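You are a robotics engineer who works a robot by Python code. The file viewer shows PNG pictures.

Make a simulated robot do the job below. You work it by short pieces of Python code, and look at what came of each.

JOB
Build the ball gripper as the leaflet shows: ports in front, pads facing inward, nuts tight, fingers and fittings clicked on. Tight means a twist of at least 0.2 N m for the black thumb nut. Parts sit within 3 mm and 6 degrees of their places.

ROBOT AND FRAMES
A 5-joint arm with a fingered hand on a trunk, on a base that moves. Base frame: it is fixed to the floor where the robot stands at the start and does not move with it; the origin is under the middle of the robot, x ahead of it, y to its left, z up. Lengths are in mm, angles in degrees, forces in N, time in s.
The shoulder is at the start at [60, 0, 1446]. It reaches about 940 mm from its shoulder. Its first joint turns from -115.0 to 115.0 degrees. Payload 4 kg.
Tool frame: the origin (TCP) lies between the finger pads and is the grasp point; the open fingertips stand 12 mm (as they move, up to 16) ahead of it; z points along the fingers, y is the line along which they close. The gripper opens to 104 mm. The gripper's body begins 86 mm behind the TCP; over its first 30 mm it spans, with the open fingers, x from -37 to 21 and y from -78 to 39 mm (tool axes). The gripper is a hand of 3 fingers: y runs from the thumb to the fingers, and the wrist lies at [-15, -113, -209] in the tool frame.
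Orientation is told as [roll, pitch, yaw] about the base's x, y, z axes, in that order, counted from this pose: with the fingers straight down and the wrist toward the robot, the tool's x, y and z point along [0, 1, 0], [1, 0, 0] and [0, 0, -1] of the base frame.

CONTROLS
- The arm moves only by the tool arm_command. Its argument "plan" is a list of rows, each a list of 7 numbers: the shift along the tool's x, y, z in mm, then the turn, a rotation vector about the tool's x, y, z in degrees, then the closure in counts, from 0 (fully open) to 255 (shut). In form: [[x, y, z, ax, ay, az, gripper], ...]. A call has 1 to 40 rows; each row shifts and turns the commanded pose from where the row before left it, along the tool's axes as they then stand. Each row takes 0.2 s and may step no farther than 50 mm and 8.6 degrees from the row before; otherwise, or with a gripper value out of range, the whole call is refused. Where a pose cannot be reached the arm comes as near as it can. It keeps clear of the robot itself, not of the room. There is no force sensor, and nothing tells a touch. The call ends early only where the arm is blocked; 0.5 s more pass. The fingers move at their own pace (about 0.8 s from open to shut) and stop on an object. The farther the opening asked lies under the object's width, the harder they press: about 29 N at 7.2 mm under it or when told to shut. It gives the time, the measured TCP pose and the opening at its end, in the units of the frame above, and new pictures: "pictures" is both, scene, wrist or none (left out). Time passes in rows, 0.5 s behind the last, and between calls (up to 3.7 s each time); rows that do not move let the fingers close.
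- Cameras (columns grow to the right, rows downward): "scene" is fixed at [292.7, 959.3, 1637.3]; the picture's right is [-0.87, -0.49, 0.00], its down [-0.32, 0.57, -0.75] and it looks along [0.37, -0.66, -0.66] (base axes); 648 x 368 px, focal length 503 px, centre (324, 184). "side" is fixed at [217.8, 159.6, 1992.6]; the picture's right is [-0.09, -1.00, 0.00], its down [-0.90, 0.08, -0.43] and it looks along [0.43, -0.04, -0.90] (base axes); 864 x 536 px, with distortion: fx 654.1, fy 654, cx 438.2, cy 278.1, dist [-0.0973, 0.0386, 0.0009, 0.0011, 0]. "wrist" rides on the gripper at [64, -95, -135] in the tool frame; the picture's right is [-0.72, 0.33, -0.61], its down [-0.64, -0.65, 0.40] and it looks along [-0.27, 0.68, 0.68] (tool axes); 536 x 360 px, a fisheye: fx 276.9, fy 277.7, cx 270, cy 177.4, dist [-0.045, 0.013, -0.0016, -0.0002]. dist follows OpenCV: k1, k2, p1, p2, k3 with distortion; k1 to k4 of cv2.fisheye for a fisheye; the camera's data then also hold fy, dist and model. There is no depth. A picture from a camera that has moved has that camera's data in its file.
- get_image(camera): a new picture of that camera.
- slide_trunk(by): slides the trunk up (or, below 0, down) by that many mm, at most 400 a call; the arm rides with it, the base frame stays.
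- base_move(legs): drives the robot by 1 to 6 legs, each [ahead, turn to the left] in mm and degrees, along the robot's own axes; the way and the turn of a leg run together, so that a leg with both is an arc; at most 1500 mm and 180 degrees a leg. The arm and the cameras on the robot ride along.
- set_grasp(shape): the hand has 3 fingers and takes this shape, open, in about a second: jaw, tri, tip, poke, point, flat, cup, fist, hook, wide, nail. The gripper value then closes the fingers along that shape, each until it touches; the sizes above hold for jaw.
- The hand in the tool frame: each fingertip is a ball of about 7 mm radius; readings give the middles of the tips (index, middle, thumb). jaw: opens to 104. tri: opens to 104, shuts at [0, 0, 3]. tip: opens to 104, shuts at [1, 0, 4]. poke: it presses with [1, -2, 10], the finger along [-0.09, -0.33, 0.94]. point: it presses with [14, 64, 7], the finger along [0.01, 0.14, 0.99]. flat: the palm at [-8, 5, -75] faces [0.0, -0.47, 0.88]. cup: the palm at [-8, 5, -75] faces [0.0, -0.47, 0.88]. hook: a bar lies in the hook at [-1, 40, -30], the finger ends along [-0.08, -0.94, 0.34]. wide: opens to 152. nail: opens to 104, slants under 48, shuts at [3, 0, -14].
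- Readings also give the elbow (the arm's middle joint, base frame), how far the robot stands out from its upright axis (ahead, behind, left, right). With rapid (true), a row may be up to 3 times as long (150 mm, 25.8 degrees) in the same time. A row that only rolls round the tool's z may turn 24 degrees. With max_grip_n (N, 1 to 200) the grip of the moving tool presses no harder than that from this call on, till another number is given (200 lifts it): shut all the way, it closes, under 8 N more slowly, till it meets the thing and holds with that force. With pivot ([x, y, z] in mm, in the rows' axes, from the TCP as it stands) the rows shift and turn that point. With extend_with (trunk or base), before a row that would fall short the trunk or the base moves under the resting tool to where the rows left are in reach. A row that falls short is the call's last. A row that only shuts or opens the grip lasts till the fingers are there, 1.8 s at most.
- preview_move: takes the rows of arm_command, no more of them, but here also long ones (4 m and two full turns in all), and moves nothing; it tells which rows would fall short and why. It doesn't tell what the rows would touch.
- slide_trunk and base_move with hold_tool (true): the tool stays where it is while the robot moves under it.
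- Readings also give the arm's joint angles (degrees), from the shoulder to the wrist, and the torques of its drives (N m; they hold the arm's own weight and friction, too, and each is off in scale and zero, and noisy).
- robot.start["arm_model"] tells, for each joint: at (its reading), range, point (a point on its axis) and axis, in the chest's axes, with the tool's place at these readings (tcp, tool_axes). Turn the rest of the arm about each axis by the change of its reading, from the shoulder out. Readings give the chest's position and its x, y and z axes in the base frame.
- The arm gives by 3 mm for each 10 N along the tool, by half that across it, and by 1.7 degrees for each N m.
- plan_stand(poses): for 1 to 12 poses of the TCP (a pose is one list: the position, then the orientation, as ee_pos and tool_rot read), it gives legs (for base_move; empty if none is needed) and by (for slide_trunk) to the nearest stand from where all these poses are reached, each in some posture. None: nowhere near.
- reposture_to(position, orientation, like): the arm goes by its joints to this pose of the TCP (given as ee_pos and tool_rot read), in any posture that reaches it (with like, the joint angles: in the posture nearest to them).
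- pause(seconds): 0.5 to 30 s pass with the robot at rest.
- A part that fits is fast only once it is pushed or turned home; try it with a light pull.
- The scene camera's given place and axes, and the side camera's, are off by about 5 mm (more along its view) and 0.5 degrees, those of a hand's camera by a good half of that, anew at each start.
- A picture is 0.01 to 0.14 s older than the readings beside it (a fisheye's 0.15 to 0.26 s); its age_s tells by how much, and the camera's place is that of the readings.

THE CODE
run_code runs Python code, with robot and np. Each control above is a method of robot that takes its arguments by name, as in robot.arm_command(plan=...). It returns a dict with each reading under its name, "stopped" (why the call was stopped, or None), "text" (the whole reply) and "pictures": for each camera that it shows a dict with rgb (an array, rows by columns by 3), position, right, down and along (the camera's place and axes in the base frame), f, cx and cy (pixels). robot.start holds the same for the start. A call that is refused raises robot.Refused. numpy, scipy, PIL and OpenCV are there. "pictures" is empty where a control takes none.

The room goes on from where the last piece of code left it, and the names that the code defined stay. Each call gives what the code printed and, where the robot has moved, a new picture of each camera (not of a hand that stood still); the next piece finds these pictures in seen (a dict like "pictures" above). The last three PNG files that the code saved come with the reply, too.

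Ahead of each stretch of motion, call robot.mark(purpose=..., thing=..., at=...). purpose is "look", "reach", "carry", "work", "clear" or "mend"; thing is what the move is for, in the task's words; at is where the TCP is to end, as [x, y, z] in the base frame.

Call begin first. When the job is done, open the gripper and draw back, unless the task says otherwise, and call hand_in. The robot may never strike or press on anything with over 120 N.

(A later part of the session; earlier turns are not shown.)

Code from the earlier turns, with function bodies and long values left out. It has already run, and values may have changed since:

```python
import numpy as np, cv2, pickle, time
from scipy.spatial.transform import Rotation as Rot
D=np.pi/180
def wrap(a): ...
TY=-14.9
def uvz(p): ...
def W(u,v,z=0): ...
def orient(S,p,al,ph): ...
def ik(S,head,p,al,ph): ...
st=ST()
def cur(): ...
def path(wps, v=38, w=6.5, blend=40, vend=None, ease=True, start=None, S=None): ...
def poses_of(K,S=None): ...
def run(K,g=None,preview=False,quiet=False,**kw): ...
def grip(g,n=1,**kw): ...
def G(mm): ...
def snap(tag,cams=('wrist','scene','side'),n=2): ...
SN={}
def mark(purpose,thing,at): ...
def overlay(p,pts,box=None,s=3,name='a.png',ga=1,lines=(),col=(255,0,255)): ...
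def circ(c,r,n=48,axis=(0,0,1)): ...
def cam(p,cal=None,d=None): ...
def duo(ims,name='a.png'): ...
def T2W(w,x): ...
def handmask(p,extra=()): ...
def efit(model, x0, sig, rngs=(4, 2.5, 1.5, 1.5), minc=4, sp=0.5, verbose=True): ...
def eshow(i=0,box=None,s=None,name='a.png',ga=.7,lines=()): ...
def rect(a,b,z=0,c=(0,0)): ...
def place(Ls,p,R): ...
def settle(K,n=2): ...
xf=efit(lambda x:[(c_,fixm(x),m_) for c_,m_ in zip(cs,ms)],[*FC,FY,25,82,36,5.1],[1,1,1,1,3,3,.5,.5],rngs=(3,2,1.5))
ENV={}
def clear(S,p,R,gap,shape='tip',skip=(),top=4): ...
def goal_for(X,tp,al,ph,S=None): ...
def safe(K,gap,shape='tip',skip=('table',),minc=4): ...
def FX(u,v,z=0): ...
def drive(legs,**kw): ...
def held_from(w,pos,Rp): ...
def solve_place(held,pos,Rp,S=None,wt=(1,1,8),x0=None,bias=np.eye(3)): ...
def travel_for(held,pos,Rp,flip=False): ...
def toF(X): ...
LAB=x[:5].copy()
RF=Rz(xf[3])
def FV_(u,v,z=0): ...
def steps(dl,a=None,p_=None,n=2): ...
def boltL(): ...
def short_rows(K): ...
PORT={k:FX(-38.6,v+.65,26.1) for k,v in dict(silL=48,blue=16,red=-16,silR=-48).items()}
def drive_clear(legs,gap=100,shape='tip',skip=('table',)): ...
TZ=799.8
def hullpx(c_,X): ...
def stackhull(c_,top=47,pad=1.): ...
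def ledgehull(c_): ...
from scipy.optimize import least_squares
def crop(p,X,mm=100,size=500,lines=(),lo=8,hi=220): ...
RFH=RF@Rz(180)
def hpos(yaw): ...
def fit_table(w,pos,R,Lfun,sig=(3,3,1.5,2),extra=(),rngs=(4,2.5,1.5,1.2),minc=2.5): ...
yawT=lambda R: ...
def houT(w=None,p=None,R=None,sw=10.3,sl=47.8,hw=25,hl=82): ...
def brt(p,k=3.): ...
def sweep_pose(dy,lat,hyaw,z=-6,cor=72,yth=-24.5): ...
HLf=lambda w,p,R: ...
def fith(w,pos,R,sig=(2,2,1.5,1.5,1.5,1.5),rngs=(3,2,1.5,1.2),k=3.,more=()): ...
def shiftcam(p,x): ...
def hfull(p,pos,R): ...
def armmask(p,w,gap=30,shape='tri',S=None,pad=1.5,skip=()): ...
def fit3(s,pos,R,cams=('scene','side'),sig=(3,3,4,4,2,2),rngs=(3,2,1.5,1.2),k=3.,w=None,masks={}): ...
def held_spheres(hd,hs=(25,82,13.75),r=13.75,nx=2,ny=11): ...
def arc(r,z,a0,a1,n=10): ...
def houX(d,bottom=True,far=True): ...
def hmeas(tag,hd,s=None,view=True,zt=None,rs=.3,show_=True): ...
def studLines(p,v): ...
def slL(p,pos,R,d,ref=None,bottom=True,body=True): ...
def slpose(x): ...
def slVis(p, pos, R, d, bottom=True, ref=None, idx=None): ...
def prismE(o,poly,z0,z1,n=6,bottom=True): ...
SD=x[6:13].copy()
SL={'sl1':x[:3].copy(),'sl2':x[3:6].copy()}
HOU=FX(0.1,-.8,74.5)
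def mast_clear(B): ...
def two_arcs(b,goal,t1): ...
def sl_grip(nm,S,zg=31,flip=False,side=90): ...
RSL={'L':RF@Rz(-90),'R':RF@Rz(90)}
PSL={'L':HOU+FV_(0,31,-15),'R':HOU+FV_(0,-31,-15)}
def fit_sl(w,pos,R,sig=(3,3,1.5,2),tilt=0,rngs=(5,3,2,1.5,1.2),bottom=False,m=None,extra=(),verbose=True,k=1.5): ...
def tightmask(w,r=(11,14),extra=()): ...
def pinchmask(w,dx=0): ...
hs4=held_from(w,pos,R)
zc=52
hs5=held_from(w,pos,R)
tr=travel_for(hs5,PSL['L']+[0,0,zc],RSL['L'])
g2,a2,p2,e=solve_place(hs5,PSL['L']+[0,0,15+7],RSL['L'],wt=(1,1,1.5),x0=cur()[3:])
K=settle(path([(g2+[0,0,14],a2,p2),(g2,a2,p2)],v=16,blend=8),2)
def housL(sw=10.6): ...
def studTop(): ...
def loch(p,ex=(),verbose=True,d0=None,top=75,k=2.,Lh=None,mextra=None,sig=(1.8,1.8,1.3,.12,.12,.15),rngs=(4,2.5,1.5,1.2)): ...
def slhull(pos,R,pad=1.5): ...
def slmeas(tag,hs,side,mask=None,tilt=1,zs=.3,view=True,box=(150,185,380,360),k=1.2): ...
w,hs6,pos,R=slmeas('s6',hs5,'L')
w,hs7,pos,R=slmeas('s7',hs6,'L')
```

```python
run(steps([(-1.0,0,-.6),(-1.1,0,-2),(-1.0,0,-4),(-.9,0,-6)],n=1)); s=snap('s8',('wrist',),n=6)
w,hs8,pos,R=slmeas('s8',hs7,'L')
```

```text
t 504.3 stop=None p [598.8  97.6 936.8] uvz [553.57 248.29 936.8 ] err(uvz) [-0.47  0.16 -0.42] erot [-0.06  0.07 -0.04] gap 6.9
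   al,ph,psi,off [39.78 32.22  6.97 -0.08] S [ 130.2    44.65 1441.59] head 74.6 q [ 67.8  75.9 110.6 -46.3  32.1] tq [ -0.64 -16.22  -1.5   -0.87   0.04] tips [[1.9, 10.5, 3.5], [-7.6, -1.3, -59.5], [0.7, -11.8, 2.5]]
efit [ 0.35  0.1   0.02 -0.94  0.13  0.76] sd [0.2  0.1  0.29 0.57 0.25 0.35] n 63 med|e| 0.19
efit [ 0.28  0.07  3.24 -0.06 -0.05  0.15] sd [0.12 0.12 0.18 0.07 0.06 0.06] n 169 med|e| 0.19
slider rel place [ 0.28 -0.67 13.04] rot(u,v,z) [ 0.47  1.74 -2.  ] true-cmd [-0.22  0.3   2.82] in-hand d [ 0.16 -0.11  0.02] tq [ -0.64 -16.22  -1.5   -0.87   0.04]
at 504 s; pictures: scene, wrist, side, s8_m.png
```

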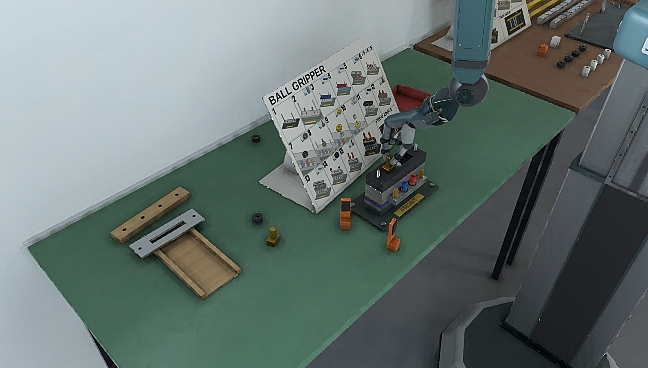

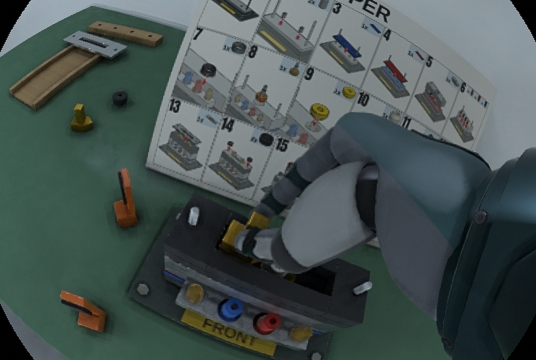

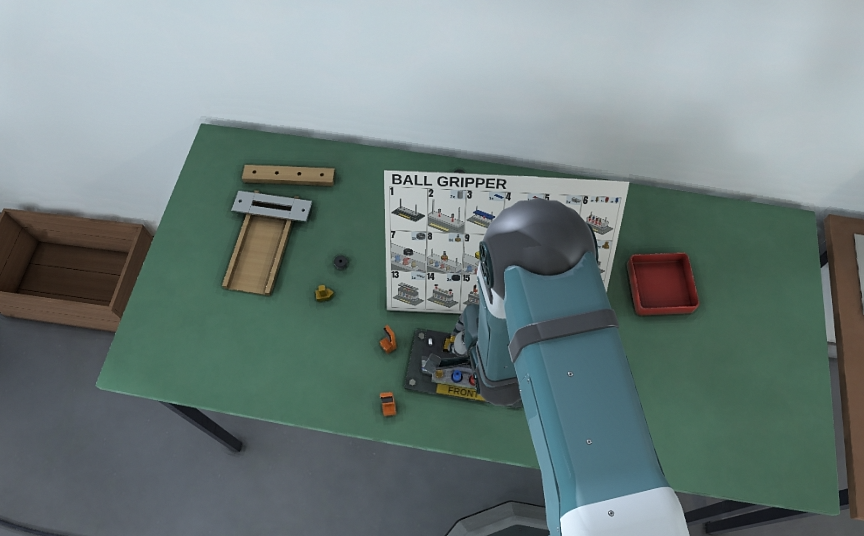

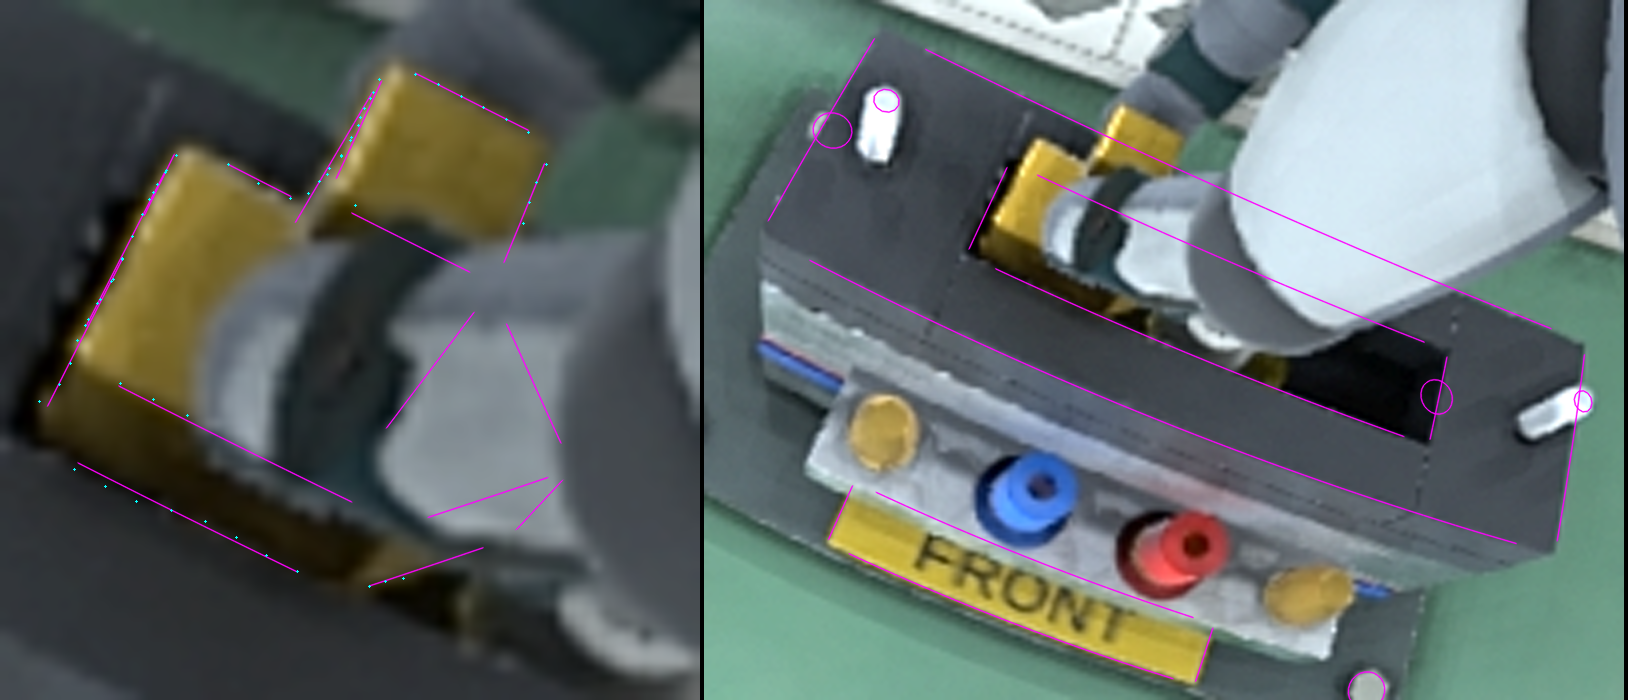

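```python
run(steps([(0,0.1,-2),(0,.2,-4.5)],n=2)); s=snap('s9',('wrist',),n=4)
w,hs9,pos,R=slmeas('s9',hs7,'L')
rel=toF(pos)-toF(PSL['L'])
if rel[2]<9.5 and st.tq[5]<-.55:
    dz=-(rel[2]-0.3); run(steps([(0,0,dz*.4),(0,0,dz*.8),(0,0,dz)],n=2)); s=snap('s10',n=4)
    w,hs10,pos,R=slmeas('s10',hs7,'L')
```

```text
t 505.1 stop=None p [599.4  97.2 932.8] uvz [554.25 248.06 932.8 ] err(uvz) [ 0.21 -0.27  0.08] erot [ 0.15 -0.04 -0.06] gap 8.1
   al,ph,psi,off [39.96 32.2   6.82  0.11] S [ 130.02   44.5  1441.69] head 74.6 q [ 67.7  76.6 110.  -46.4  32.2] tq [ -0.19 -16.77  -1.5   -0.86   0.02] tips [[1.9, 10.5, 3.5], [-7.6, -1.3, -59.5], [-0.4, -11.7, 1.5]]
efit [ 0.17 -0.14  0.03 -0.28  0.34  1.09] sd [0.2  0.11 0.29 0.6  0.27 0.45] n 54 med|e| 0.14
efit [ 0.04  1.01  1.46 -0.12  0.05  0.21] sd [0.11 0.11 0.17 0.07 0.06 0.06] n 161 med|e| 0.17
slider rel place [ 0.19 -0.21  7.28] rot(u,v,z) [ 0.69  2.1  -1.29] true-cmd [-0.01  0.71  1.54] in-hand d [-0.07 -0.41 -0.06] tq [ -0.19 -16.77  -1.5   -0.86   0.02]
t 506.2 stop=None p [598.8  97.2 927.3] uvz [553.67 247.9  927.3 ] err(uvz) [-0.37 -0.43  1.56] erot [-0.06 -0.13 -0.06] gap 8.2
   al,ph,psi,off [39.96 32.16  6.96 -0.14] S [ 129.83   44.45 1441.69] head 74.6 q [ 67.8  77.5 109.3 -46.7  32.1] tq [ -0.16 -16.36  -1.14  -0.58   0.04] tips [[1.9, 10.5, 3.5], [-7.6, -1.3, -59.5], [-0.4, -11.7, 1.5]]
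efit [ 0.18 -0.39  0.05  0.38  0.12  1.19] sd [0.2  0.11 0.29 0.66 0.28 0.51] n 51 med|e| 0.14
efit [-0.02  0.49  1.22 -0.02  0.18  0.14] sd [0.1  0.1  0.16 0.07 0.06 0.06] n 169 med|e| 0.16
slider rel place [-0.3  -1.36  1.55] rot(u,v,z) [ 0.3  2.2 -0.7] true-cmd [-0.52  0.04  2.78] in-hand d [-0.42 -0.34 -0.21] tq [ -0.16 -16.36  -1.14  -0.58   0.04]
at 506 s; pictures: scene, wrist, side, s9_m.png, s10_m.png, s10_n.png
```

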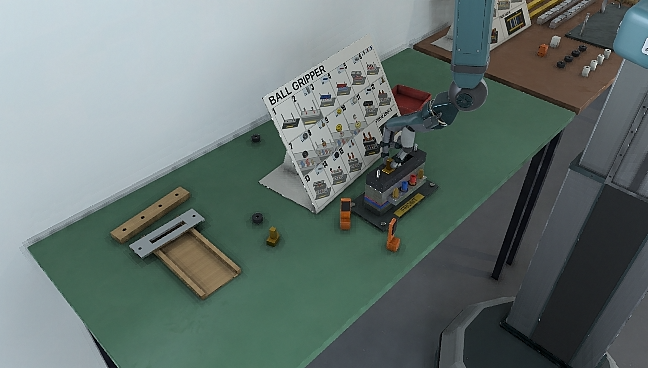

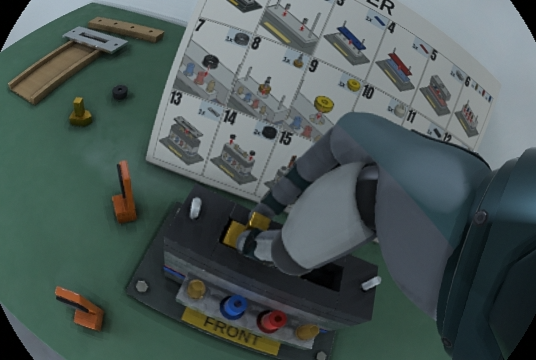

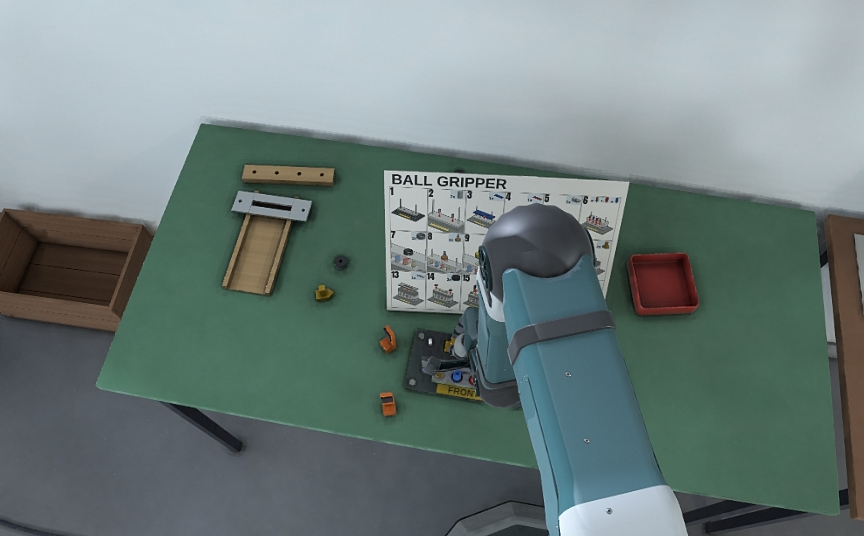

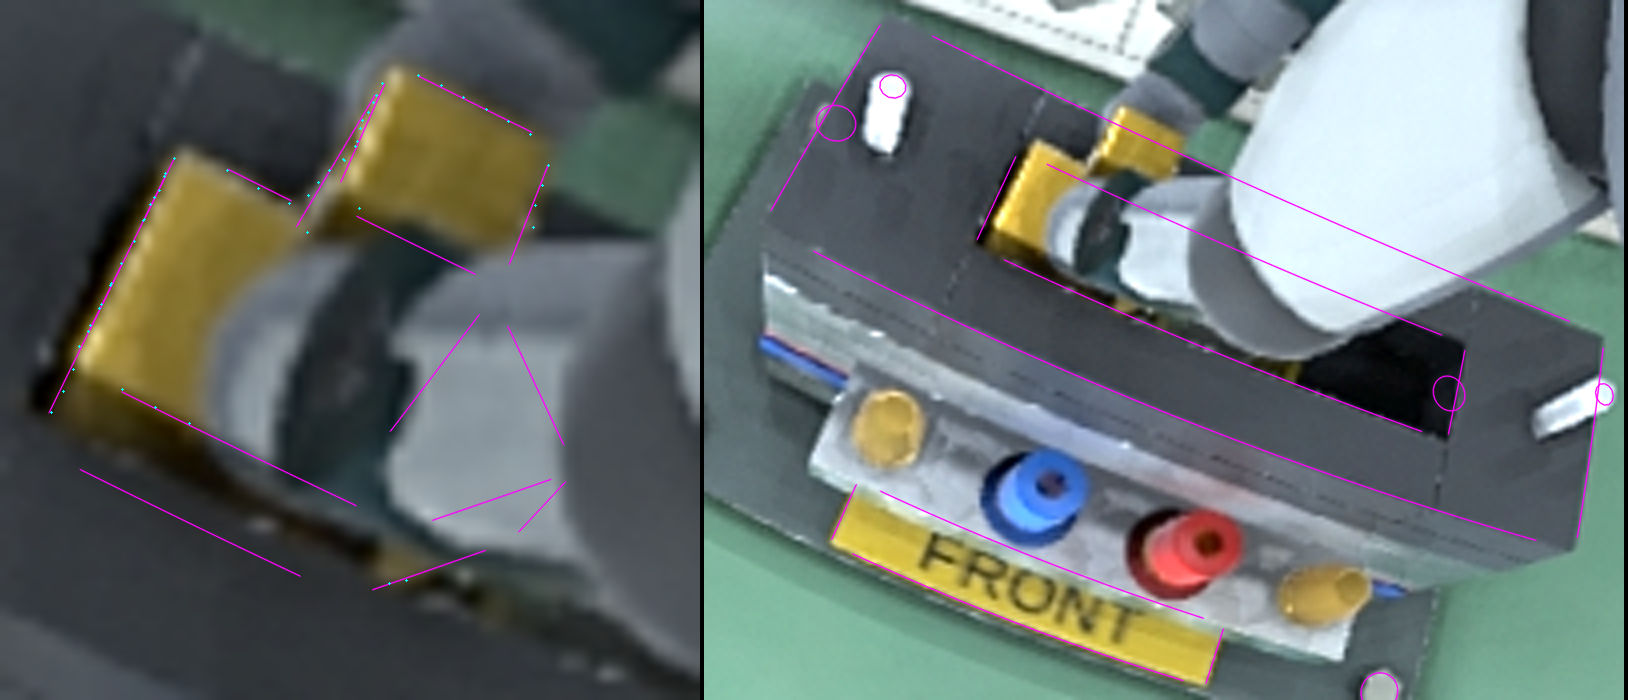

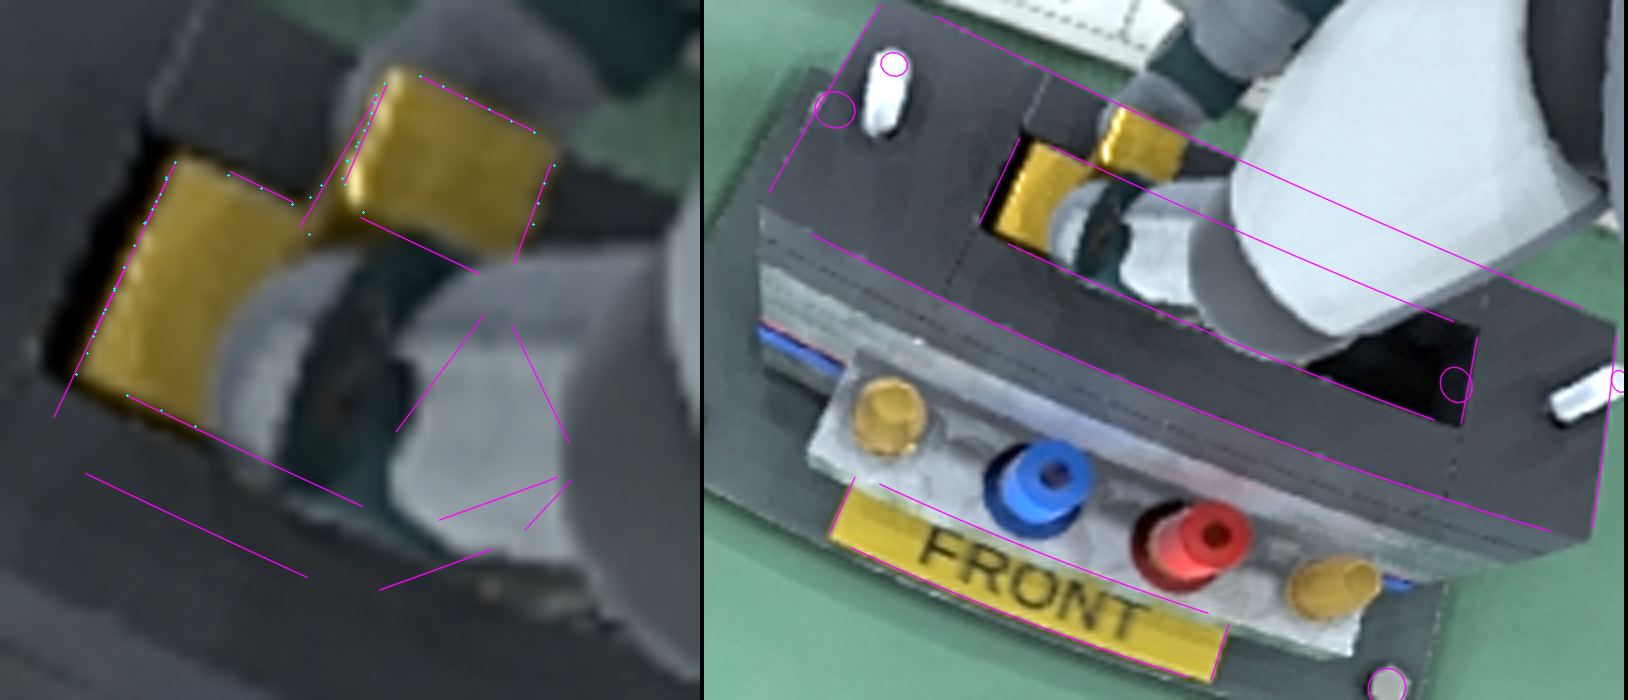

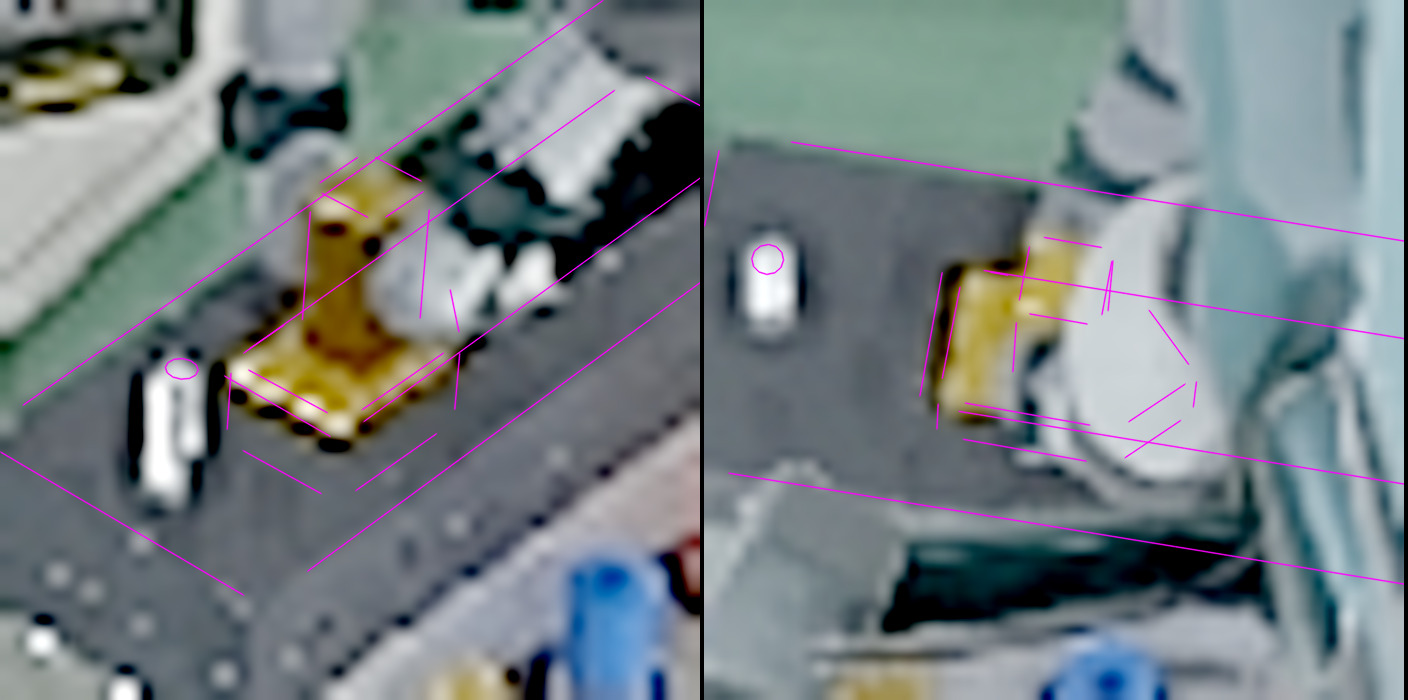

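```python
ENV['postL']=(PSL['L']+[0,0,28],RF,np.array([6,6,13]))
hv=np.array([np.cos(st.head*D),np.sin(st.head*D),0]); HELD=None
for dv in (0,100,150,200,250):
    S1=st.S+dv*hv; gl,a,p_,t,hd=sl_grip('sl2',S1); I=ik(S1,st.head,gl,a,p_)
    af,pf=-a,wrap(p_+180)
    def f_(x):
        S2=st.S+x[0]*hv; g2=goal_for(PSL['R'],hd[0],af,pf,S2); return [Rot.from_matrix(RSL['R'].T@orient(S2,g2,af,pf)[0]@hd[1]).as_rotvec()[2]/D]
    x=least_squares(f_,[dv-100.]).x[0]; S2=st.S+x*hv; g2=goal_for(PSL['R'],hd[0],af,pf,S2); I2=ik(S2,st.head,g2,af,pf)
    print(dv,np.round([a,p_,t],1),None if I is None else round(I['d']),'place at',round(x),round(I2['d']),I2['q'].round(),clear(S2,g2,orient(S2,g2,af,pf)[0],12,'tip',('table','stack'),3)[0])
```

```text
0 [40.1 26.5 16.7] None place at 16 656 [  69.   92.   52.   76. -154.] [(28.0, 'studR', 'index'), (34.8, 'postL', 'middle'), (39.1, 'silRp', 'index')]
100 [38.4 18.2 11.2] 660 place at 63 635 [  75.   88.   61.   69. -162.] [(28.2, 'studR', 'index'), (38.9, 'postL', 'middle'), (39.1, 'silRp', 'index')]
150 [37.8 13.6  8.3] 639 place at 88 627 [  79.   87.   65.   67. -166.] [(28.2, 'studR', 'thumb'), (39.1, 'silRp', 'index'), (40.6, 'redp', 'index')]
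200 [37.3  8.7  5.3] 620 place at 114 621 [  83.   85.   67.   65. -171.] [(28.2, 'studR', 'thumb'), (39.1, 'silRp', 'index'), (40.6, 'redp', 'index')]
250 [37.1  3.5  2.1] 604 place at 142 617 [  87.   85.   68.   64. -176.] [(28.2, 'studR', 'thumb'), (39.1, 'silRp', 'index'), (40.6, 'redp', 'index')]
at 506 s; pictures: none, as the robot has not moved
```

```python
k=cur(); mark('clear','brass slider',st.cp+[0,0,50])
K=np.array([np.r_[st.cp+FV_(*d),k[3:]] for d in ((0,.8,-.3),(0,1.0,-.3),(0,1.0,0),(0,1.0,1))])
run(K,g=[255,255,G(30),G(30)],quiet=True); print(st.tips[[0,2]])
S1=st.S+45*hv; gl,a,p_,t,hd=sl_grip('sl2',S1); print(a,p_,t,ik(S1,st.head,gl,a,p_)['d'])
if st.tips[0,1]-st.tips[2,1]>34:
    K=path([(st.cp+[0,0,30],k[3],k[4]),(st.cp+FV_(10,45,48),40,27)],v=30,blend=15)
    if safe(K[1:],30,'tip'):
        run(K,g=G(32)); s=snap('s11',n=4)
        mark('reach','brass slider',gl); drive([[45,0]])
w=loch(s['wrist']); pos,R=fit_sl(w,PSL['L']+[0,0,.5],RSL['L'],sig=(.6,1.5,1,1),tilt=1,m=tightmask(w),rngs=(3,2,1.5,1.2))
print('left slider',(toF(pos)-toF(PSL['L'])).round(2),(Rot.from_matrix(RF.T@R@RSL['L'].T@RF).as_rotvec()/D).round(2)); eshow(0,s=8,name='s11_a.png',ga=.8,lines=housL());
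```

```text
[[  0.3  22.1   5. ]
 [  0.2 -22.4   3.6]]
39.28568654757725 22.907783233864357 14.268584901815094 685.2566987561052
clear [(15.1, 'postL', 'thumb', 0), (30.1, 'studL', 'thumb', 1), (35.7, 'stack', 'index', 0), (64.4, 'silLp', 'thumb', 0)] reach 457 n 4 OK (array([ 63.,  69., 111., -45.,  27.]), array([ 67.,  72., 113., -40.,  31.]))
t 509.7 stop=None p [622.2 137.5 976.1] uvz [565.92 292.86 976.1 ] err(uvz) [ 1.91 -1.47  1.36] erot [-0.08  0.09  0.  ] gap 32.1
   al,ph,psi,off [39.89 26.73 11.34  0.18] S [ 129.95   44.38 1441.7 ] head 74.6 q [ 63.1  69.3 110.7 -40.1  27. ] tq [ -0.54 -17.13  -1.56  -0.7   -0.05] tips [[0.5, 22.6, 4.0], [-8.9, -3.1, -47.1], [-0.2, -24.2, 3.2]]
t 511.1 stop=None p [632.3 179.9 974.6] uvz [564.78 336.44 974.6 ] err(uvz) [-0.24 -0.79 -1.06] erot [-0.05  0.04  0.07] gap 32.1
   al,ph,psi,off [39.98 26.82 11.48  0.06] S [ 130.13   87.68 1441.37] head 74.6 q [ 63.1  69.3 110.8 -40.2  26.9] tq [ -0.92 -16.76  -1.99  -0.71   0.04] tips [[0.5, 22.6, 4.0], [-8.9, -3.1, -47.1], [-0.2, -24.2, 3.2]]
base [129.33  27.69  89.53] cmd off [40.04 26.97 11.59 -0.03]
efit [-0.8   0.67  0.98 -0.19 -0.11 -0.01] sd [0.16 0.17 0.24 0.07 0.07 0.06] n 195 med|e| 0.16
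efit [ 0.49  0.12  0.45 -0.8  -0.83  0.46] sd [0.23 0.26 0.7  0.52 0.36 0.37] n 77 med|e| 0.28
left slider [ 0.31 -0.26  0.95] [-0.92  0.23 -0.8 ]
at 511 s; pictures: scene, wrist, side, s11_a.png
```

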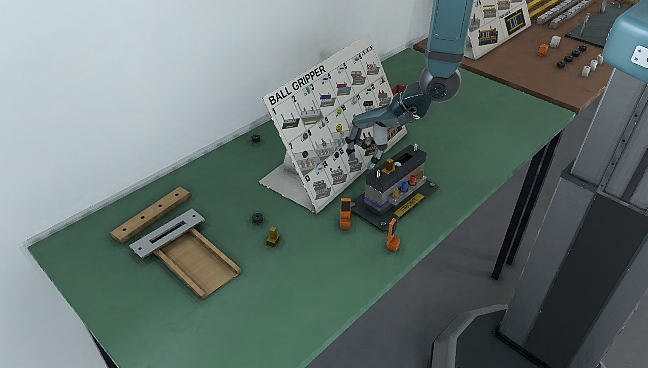

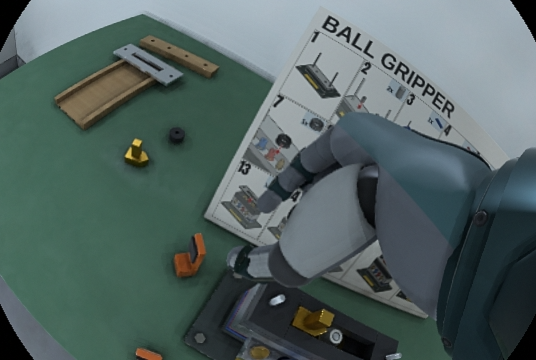

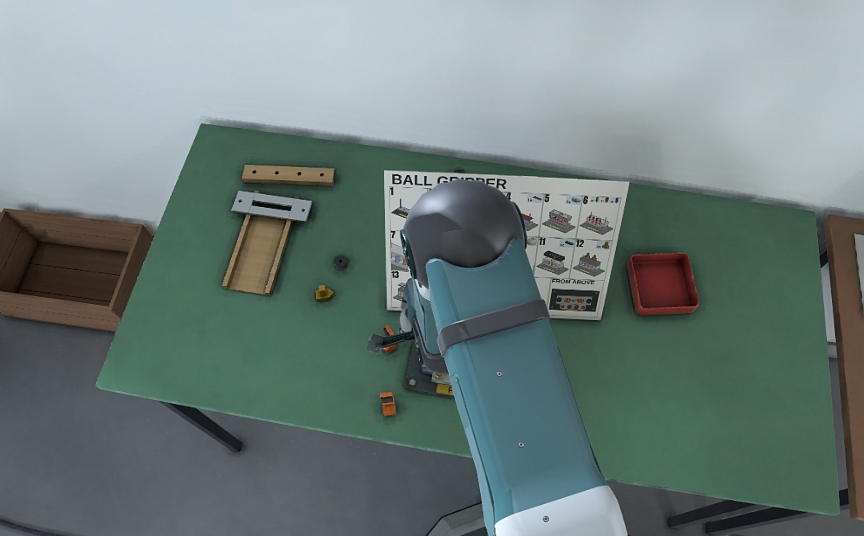

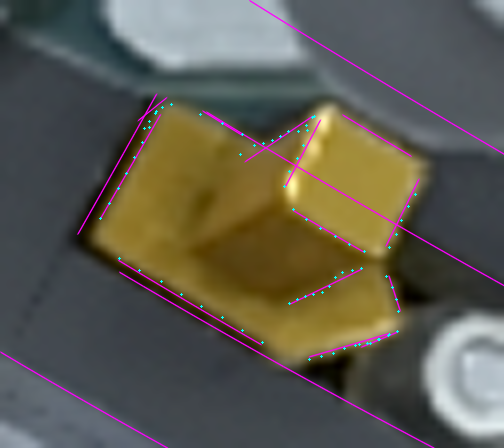

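```python
PSL={'L':HOU+FV_(0,31,-14.3),'R':HOU+FV_(0,-31,-14.3)}
gl,a,p_,t,hd=sl_grip('sl2',st.S); hov=gl+[0,0,14]; ENV.pop('sl2',None)
K=settle(path([(hov+FV_(-20,-25,75),a,p_),(hov,a,p_)],v=34,blend=45),2)
if safe(K,36,'tip') and not short_rows(K)[0]:
    run(K,g=G(36)); s=snap('s12',('wrist',),n=5)
    w=cam(s['wrist']); pos,R=slpose(SL['sl2']); pos,R=fit_sl(w,pos,R,m=tightmask(w))
    print(uvz(pos),np.degrees(np.arctan2(R[1,0],R[0,0]))-TY,'neutral',((T2W(w,[.5,.3,3.6])-pos)@R).round(1)); eshow(0,(205,205,285,285),8,name='s12_a.png',ga=.9)
```

```text
clear [(40.6, 'nut1', 'index', 9), (57.9, 'studL', 'thumb', 0), (64.6, 'f1', 'thumb', 3), (66.0, 'stack', 'thumb', 0)] reach 678 n 12 OK (array([ 52.,  70.,  40., -38.,  23.]), array([ 62., 105., 108.,  -5.,  27.]))
t 513.9 stop=None p [766.2 336.8 848.1] uvz [653.84 522.49 848.1 ] err(uvz) [ 1.43 -1.2  -0.06] erot [-0.11 -0.15  0.09] gap 35.6
   al,ph,psi,off [39.36 22.8  22.56 -0.04] S [ 130.52   86.96 1441.99] head 74.6 q [ 52.2 105.3  39.7  -4.3  22.8] tq [ -0.91 -20.09  -5.57  -0.8   -0.02] tips [[0.4, 25.0, 4.0], [-8.9, -3.1, -47.1], [0.2, -26.4, 3.4]]
efit [-0.22 -1.19 -1.34  0.26  0.    0.  ] sd [0.59 0.11 0.95 0.82 0.01 0.01] n 52 med|e| 0.35
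[652.32 523.88 798.46] -70.43092444539545 neutral [ 0.5  1.3 46.3]
at 514 s; pictures: scene, wrist, side, s12_a.png
```

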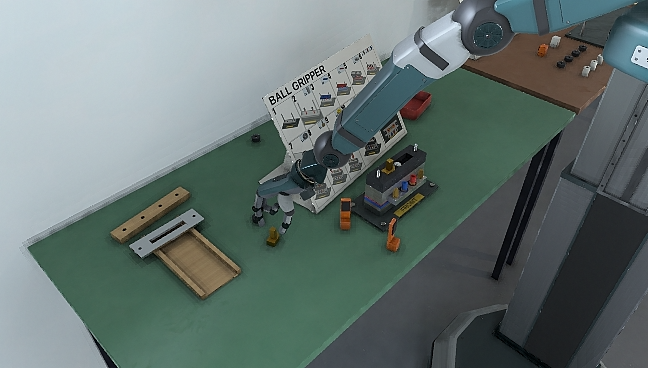

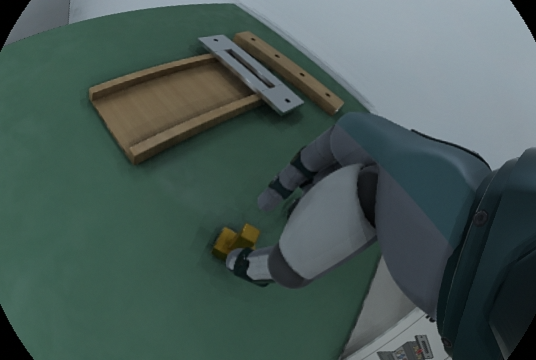

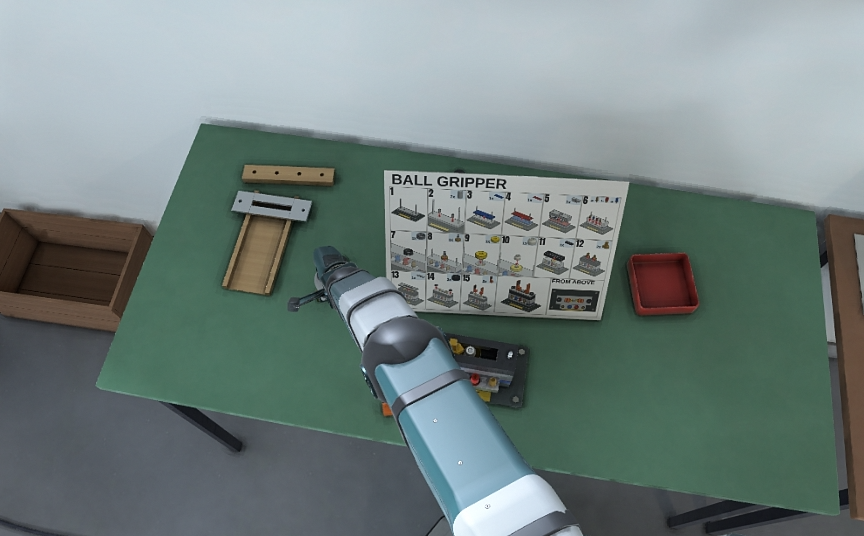

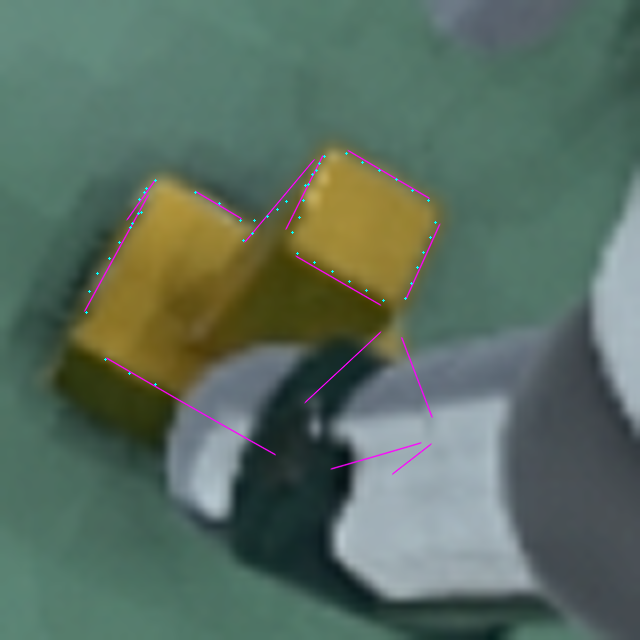

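```python
k=cur(); d_=R@[0.2,-1.0,-14.3]
K=settle(path([(st.cp+d_,k[3],k[4])],v=7,blend=2),2)
run(K,g=list(np.linspace(G(36),G(26),len(K))))
s=snap('s13',('wrist',),n=4); w=cam(s['wrist']); pos[2]=TZ-.5; pos,R=fit_sl(w,pos,R,sig=(2,2,.7,.5),m=tightmask(w),rngs=(3,2,1.5,1.2))
nt=(T2W(w,[.5,.3,3.6])-pos)@R; print(uvz(pos),'neutral',nt.round(1)); i1=eshow(0,(205,205,285,285),8,None,ga=.9)
if abs(nt[0])<1.3 and abs(nt[1])<2.2:
    grip(255,max_grip_n=13)
    s=snap('s14',('wrist',),n=4); w=cam(s['wrist']); pos,R=fit_sl(w,pos,R,sig=(2,2,.5,2),m=pinchmask(w),rngs=(3,2,1.5,1.2))
    print(uvz(pos),np.degrees(np.arctan2(R[1,0],R[0,0]))-TY,'tips in slider',((T2W(w,st.tips[[0,2]])-pos)@R).round(1)); hs14=held_from(w,pos,R)
    duo([i1,eshow(0,(205,205,285,285),8,None,ga=.9)],'s14_a.png')
else: duo([i1],'s13_a.png')
```

```text
t 515.9 stop=None p [764.4 336.9 833.1] uvz [652.07 522.12 833.1 ] err(uvz) [ 0.54 -1.04 -0.76] erot [-0.09 -0.04 -0.03] gap 27.7
   al,ph,psi,off [39.3  23.   22.61 -0.04] S [ 130.43   86.93 1442.  ] head 74.6 q [ 52.1 109.2  34.1  -2.7  23. ] tq [ -0.5  -19.79  -6.15  -0.65   0.03] tips [[0.0, 21.1, 4.1], [-8.8, -3.7, -47.7], [0.5, -20.7, 3.0]]
efit [-0.48 -0.28 -0.52  0.16 -0.    0.  ] sd [0.38 0.08 0.57 0.42 0.01 0.01] n 50 med|e| 0.38
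[651.93 523.49 798.78] neutral [-0. -0. 31.]
t 517.4 stop=None p [764.3 336.9 832.7] uvz [651.97 522.1  832.7 ] err(uvz) [ 0.44 -1.07 -1.16] erot [-0.09 -0.04 -0.03] gap 5.2
   al,ph,psi,off [39.3  23.   22.61 -0.04] S [ 130.5    87.06 1441.99] head 74.6 q [ 52.  109.3  34.1  -2.7  23. ] tq [ -0.48 -20.54  -5.93  -0.84   0.02] tips [[1.1, 9.0, 4.0], [-9.3, -4.2, -52.8], [-0.5, -11.1, 3.1]]
efit [-0.89 -0.44 -0.32  1.46 -0.   -0.  ] sd [0.32 0.09 0.45 0.75 0.01 0.01] n 45 med|e| 0.31
[651.18 522.83 798.46] -68.80993544922963 tips in slider [[ -0.8   9.5  30.6]
 [  0.3 -10.6  31.1]]
at 517 s; pictures: scene, wrist, side, s14_a.png
```

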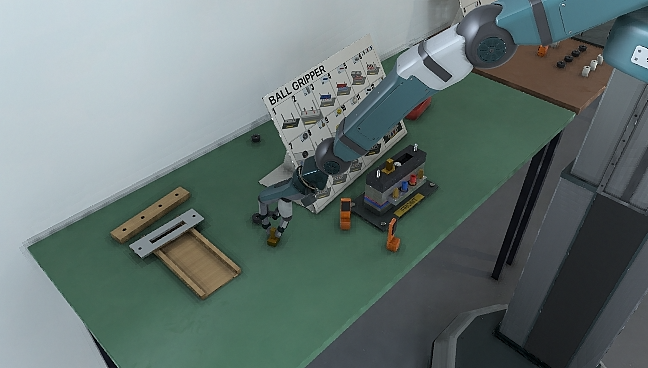

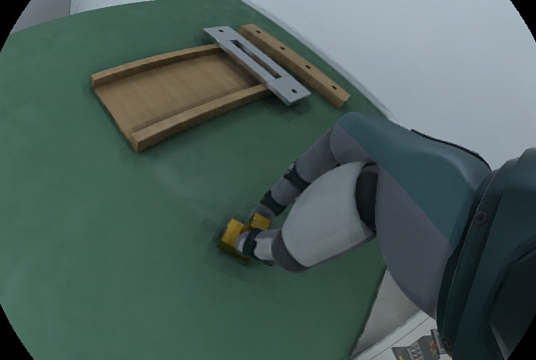

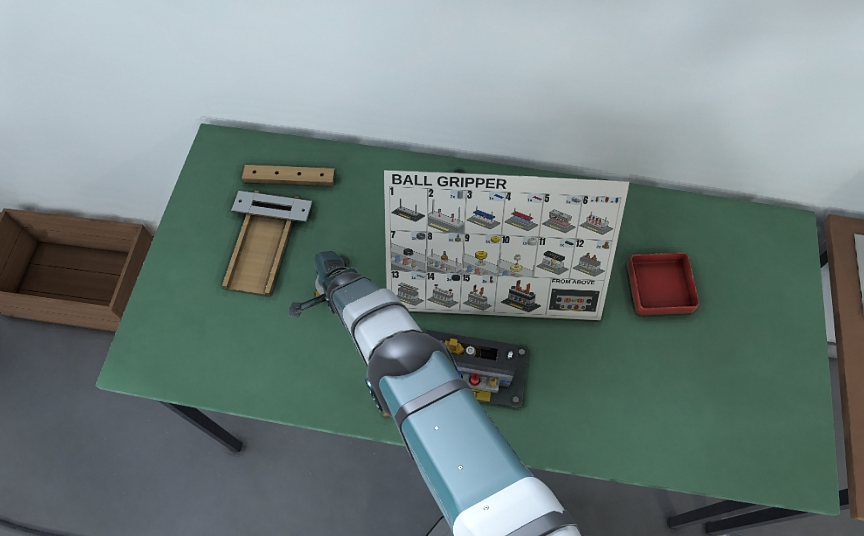

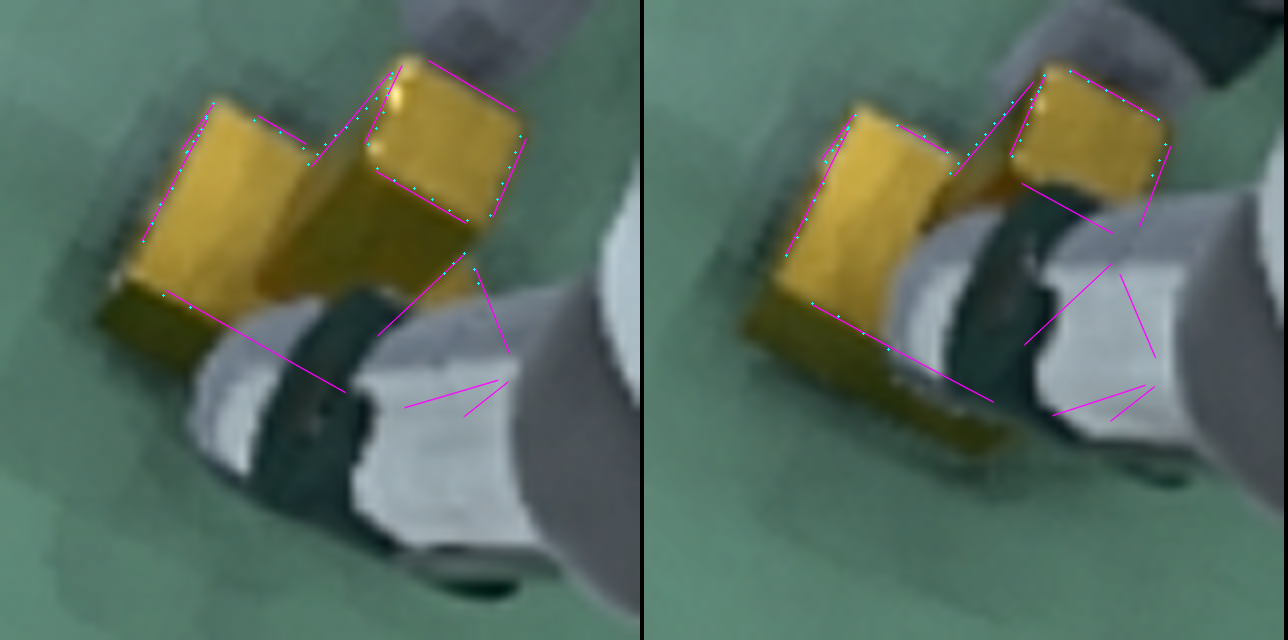

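```python
HELD=np.array([[*(hs14[0]+hs14[1]@np.array(c_)),r_] for c_,r_ in (([-7,0,7],12),([8,0,7],12),([0,0,25],9))])
k=cur()
g2,a2,p2,e=solve_place(hs14,PSL['R']+[0,0,14.3+8],RSL['R'],wt=(1,1,1.2),x0=[-k[3],k[4]-180]); print(uvz(g2),a2,p2,e)
def flip_wps(P,a0,ph0,a1,ph1):
    n=len(P); return [(P[i],(a0*(1-f_)+(-a1)*f_)*np.cos(np.pi*f_),ph0+(ph1-ph0)*f_) for i,f_ in enumerate(np.linspace(0,1,n))]
A_=W(615,470,915); B_=g2+FV_(-4,5,38)
P=[A_,W(560,410,965),W(535,350,985),W(525,295,990),W(525,250,990),W(535,215,990),B_]
wps=[(st.cp+FV_(-3,-3,40),k[3],k[4])]+flip_wps(P,k[3],k[4],a2,p2)+[(g2,a2,p2)]
K=settle(path(wps,v=26,w=7.5,blend=25),2); print(len(K))
safe(K[1:],12,'tip',minc=2); print(short_rows(K))
print([round(float(np.degrees(np.arccos((R_@hs14[1])[2,2]))),0) for p_,R_ in poses_of(K)][::3])
```

```text
[551.74 190.64 950.61] -39.28772735250736 -156.0023146280134 [-0.2   0.63  0.44]
34
clear [(2.9, 'stack', 'held', 30), (16.2, 'studR', 'held', 30), (21.3, 'postL', 'held', 20), (29.5, 'studL', 'held', 14)] reach 660 n 33 OK (array([  52.,   64.,   50.,  -23., -156.]), array([ 72.,  99., 102.,  71.,  23.]))
([], 'every row is in reach')
[0.0, 0.0, 10.0, 23.0, 33.0, 38.0, 39.0, 34.0, 24.0, 10.0, 1.0, 1.0]
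at 517 s; pictures: scene, wrist, side
```

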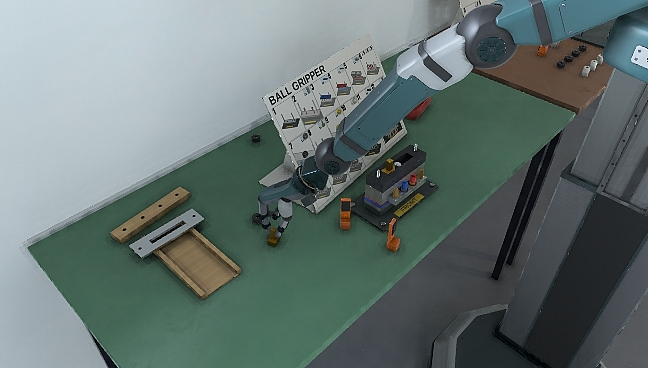

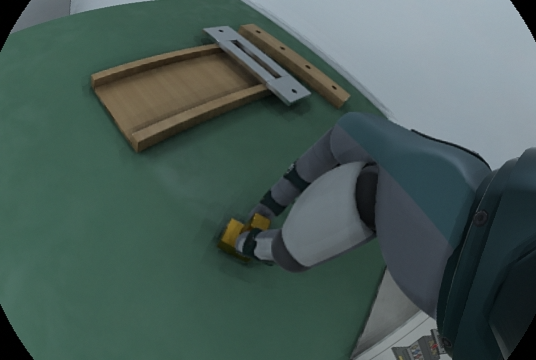

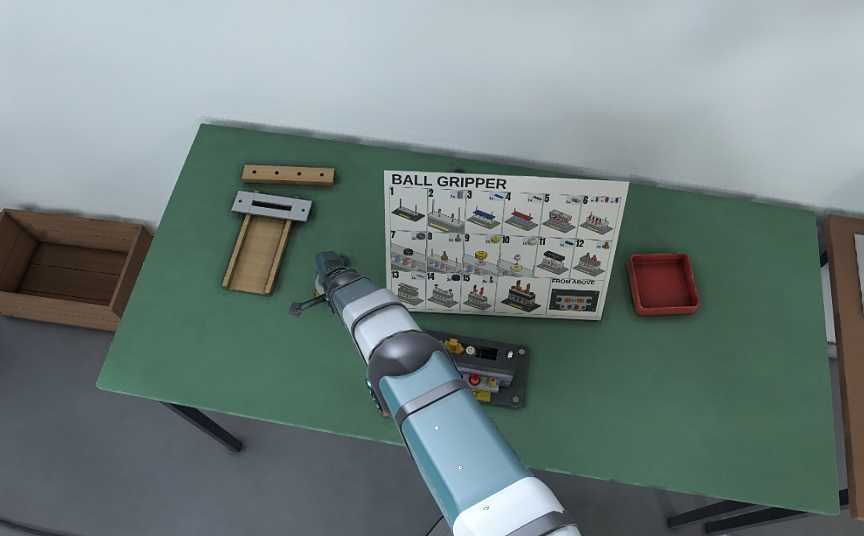

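```python
g2h=g2+[0,0,16]
wps[-1]=(g2h,a2,p2); K=settle(path(wps,v=26,w=7.0,blend=25),2)
mark('carry','brass slider into the housing',g2-[0,0,22.3])
run(K); s=snap('s15',n=5)
w,hs15,pos,R=slmeas('s15',hs14,'R',tilt=3,zs=.5,box=(130,170,400,360))
```

```text
t 524.6 stop=None p [581.3  43.5 966.6] uvz [550.57 191.51 966.6 ] err(uvz) [-1.17  0.87 -0.01] erot [ 0.02  0.02 -0.09] gap 5.2
   al,ph,psi,off [ -39.3  -155.87    2.75    0.15] S [ 130.55   86.86 1442.  ] head 74.6 q [  72.1   83.    65.    71.3 -156.1] tq [ -0.91 -20.27  -4.08   0.72   0.06] tips [[1.1, 9.0, 4.0], [-9.1, -3.0, -57.5], [-0.5, -11.1, 3.1]]
efit [-0.59 -0.34  0.18  0.18  0.73 -0.17] sd [0.28 0.15 0.44 0.6  0.27 0.36] n 66 med|e| 0.25
efit [ 2.26 -0.36  0.35  0.21  0.24  0.08] sd [0.15 0.14 0.22 0.07 0.07 0.06] n 163 med|e| 0.19
slider rel place [ 0.43  1.12 38.81] rot(u,v,z) [0.29 0.13 0.61] true-cmd [1.11 1.1  0.34] in-hand d [ 0.13  0.5  -0.15] tq [ -0.91 -20.27  -4.08   0.72   0.06]
at 525 s; pictures: scene, wrist, side, s15_m.png, s15_n.png
```

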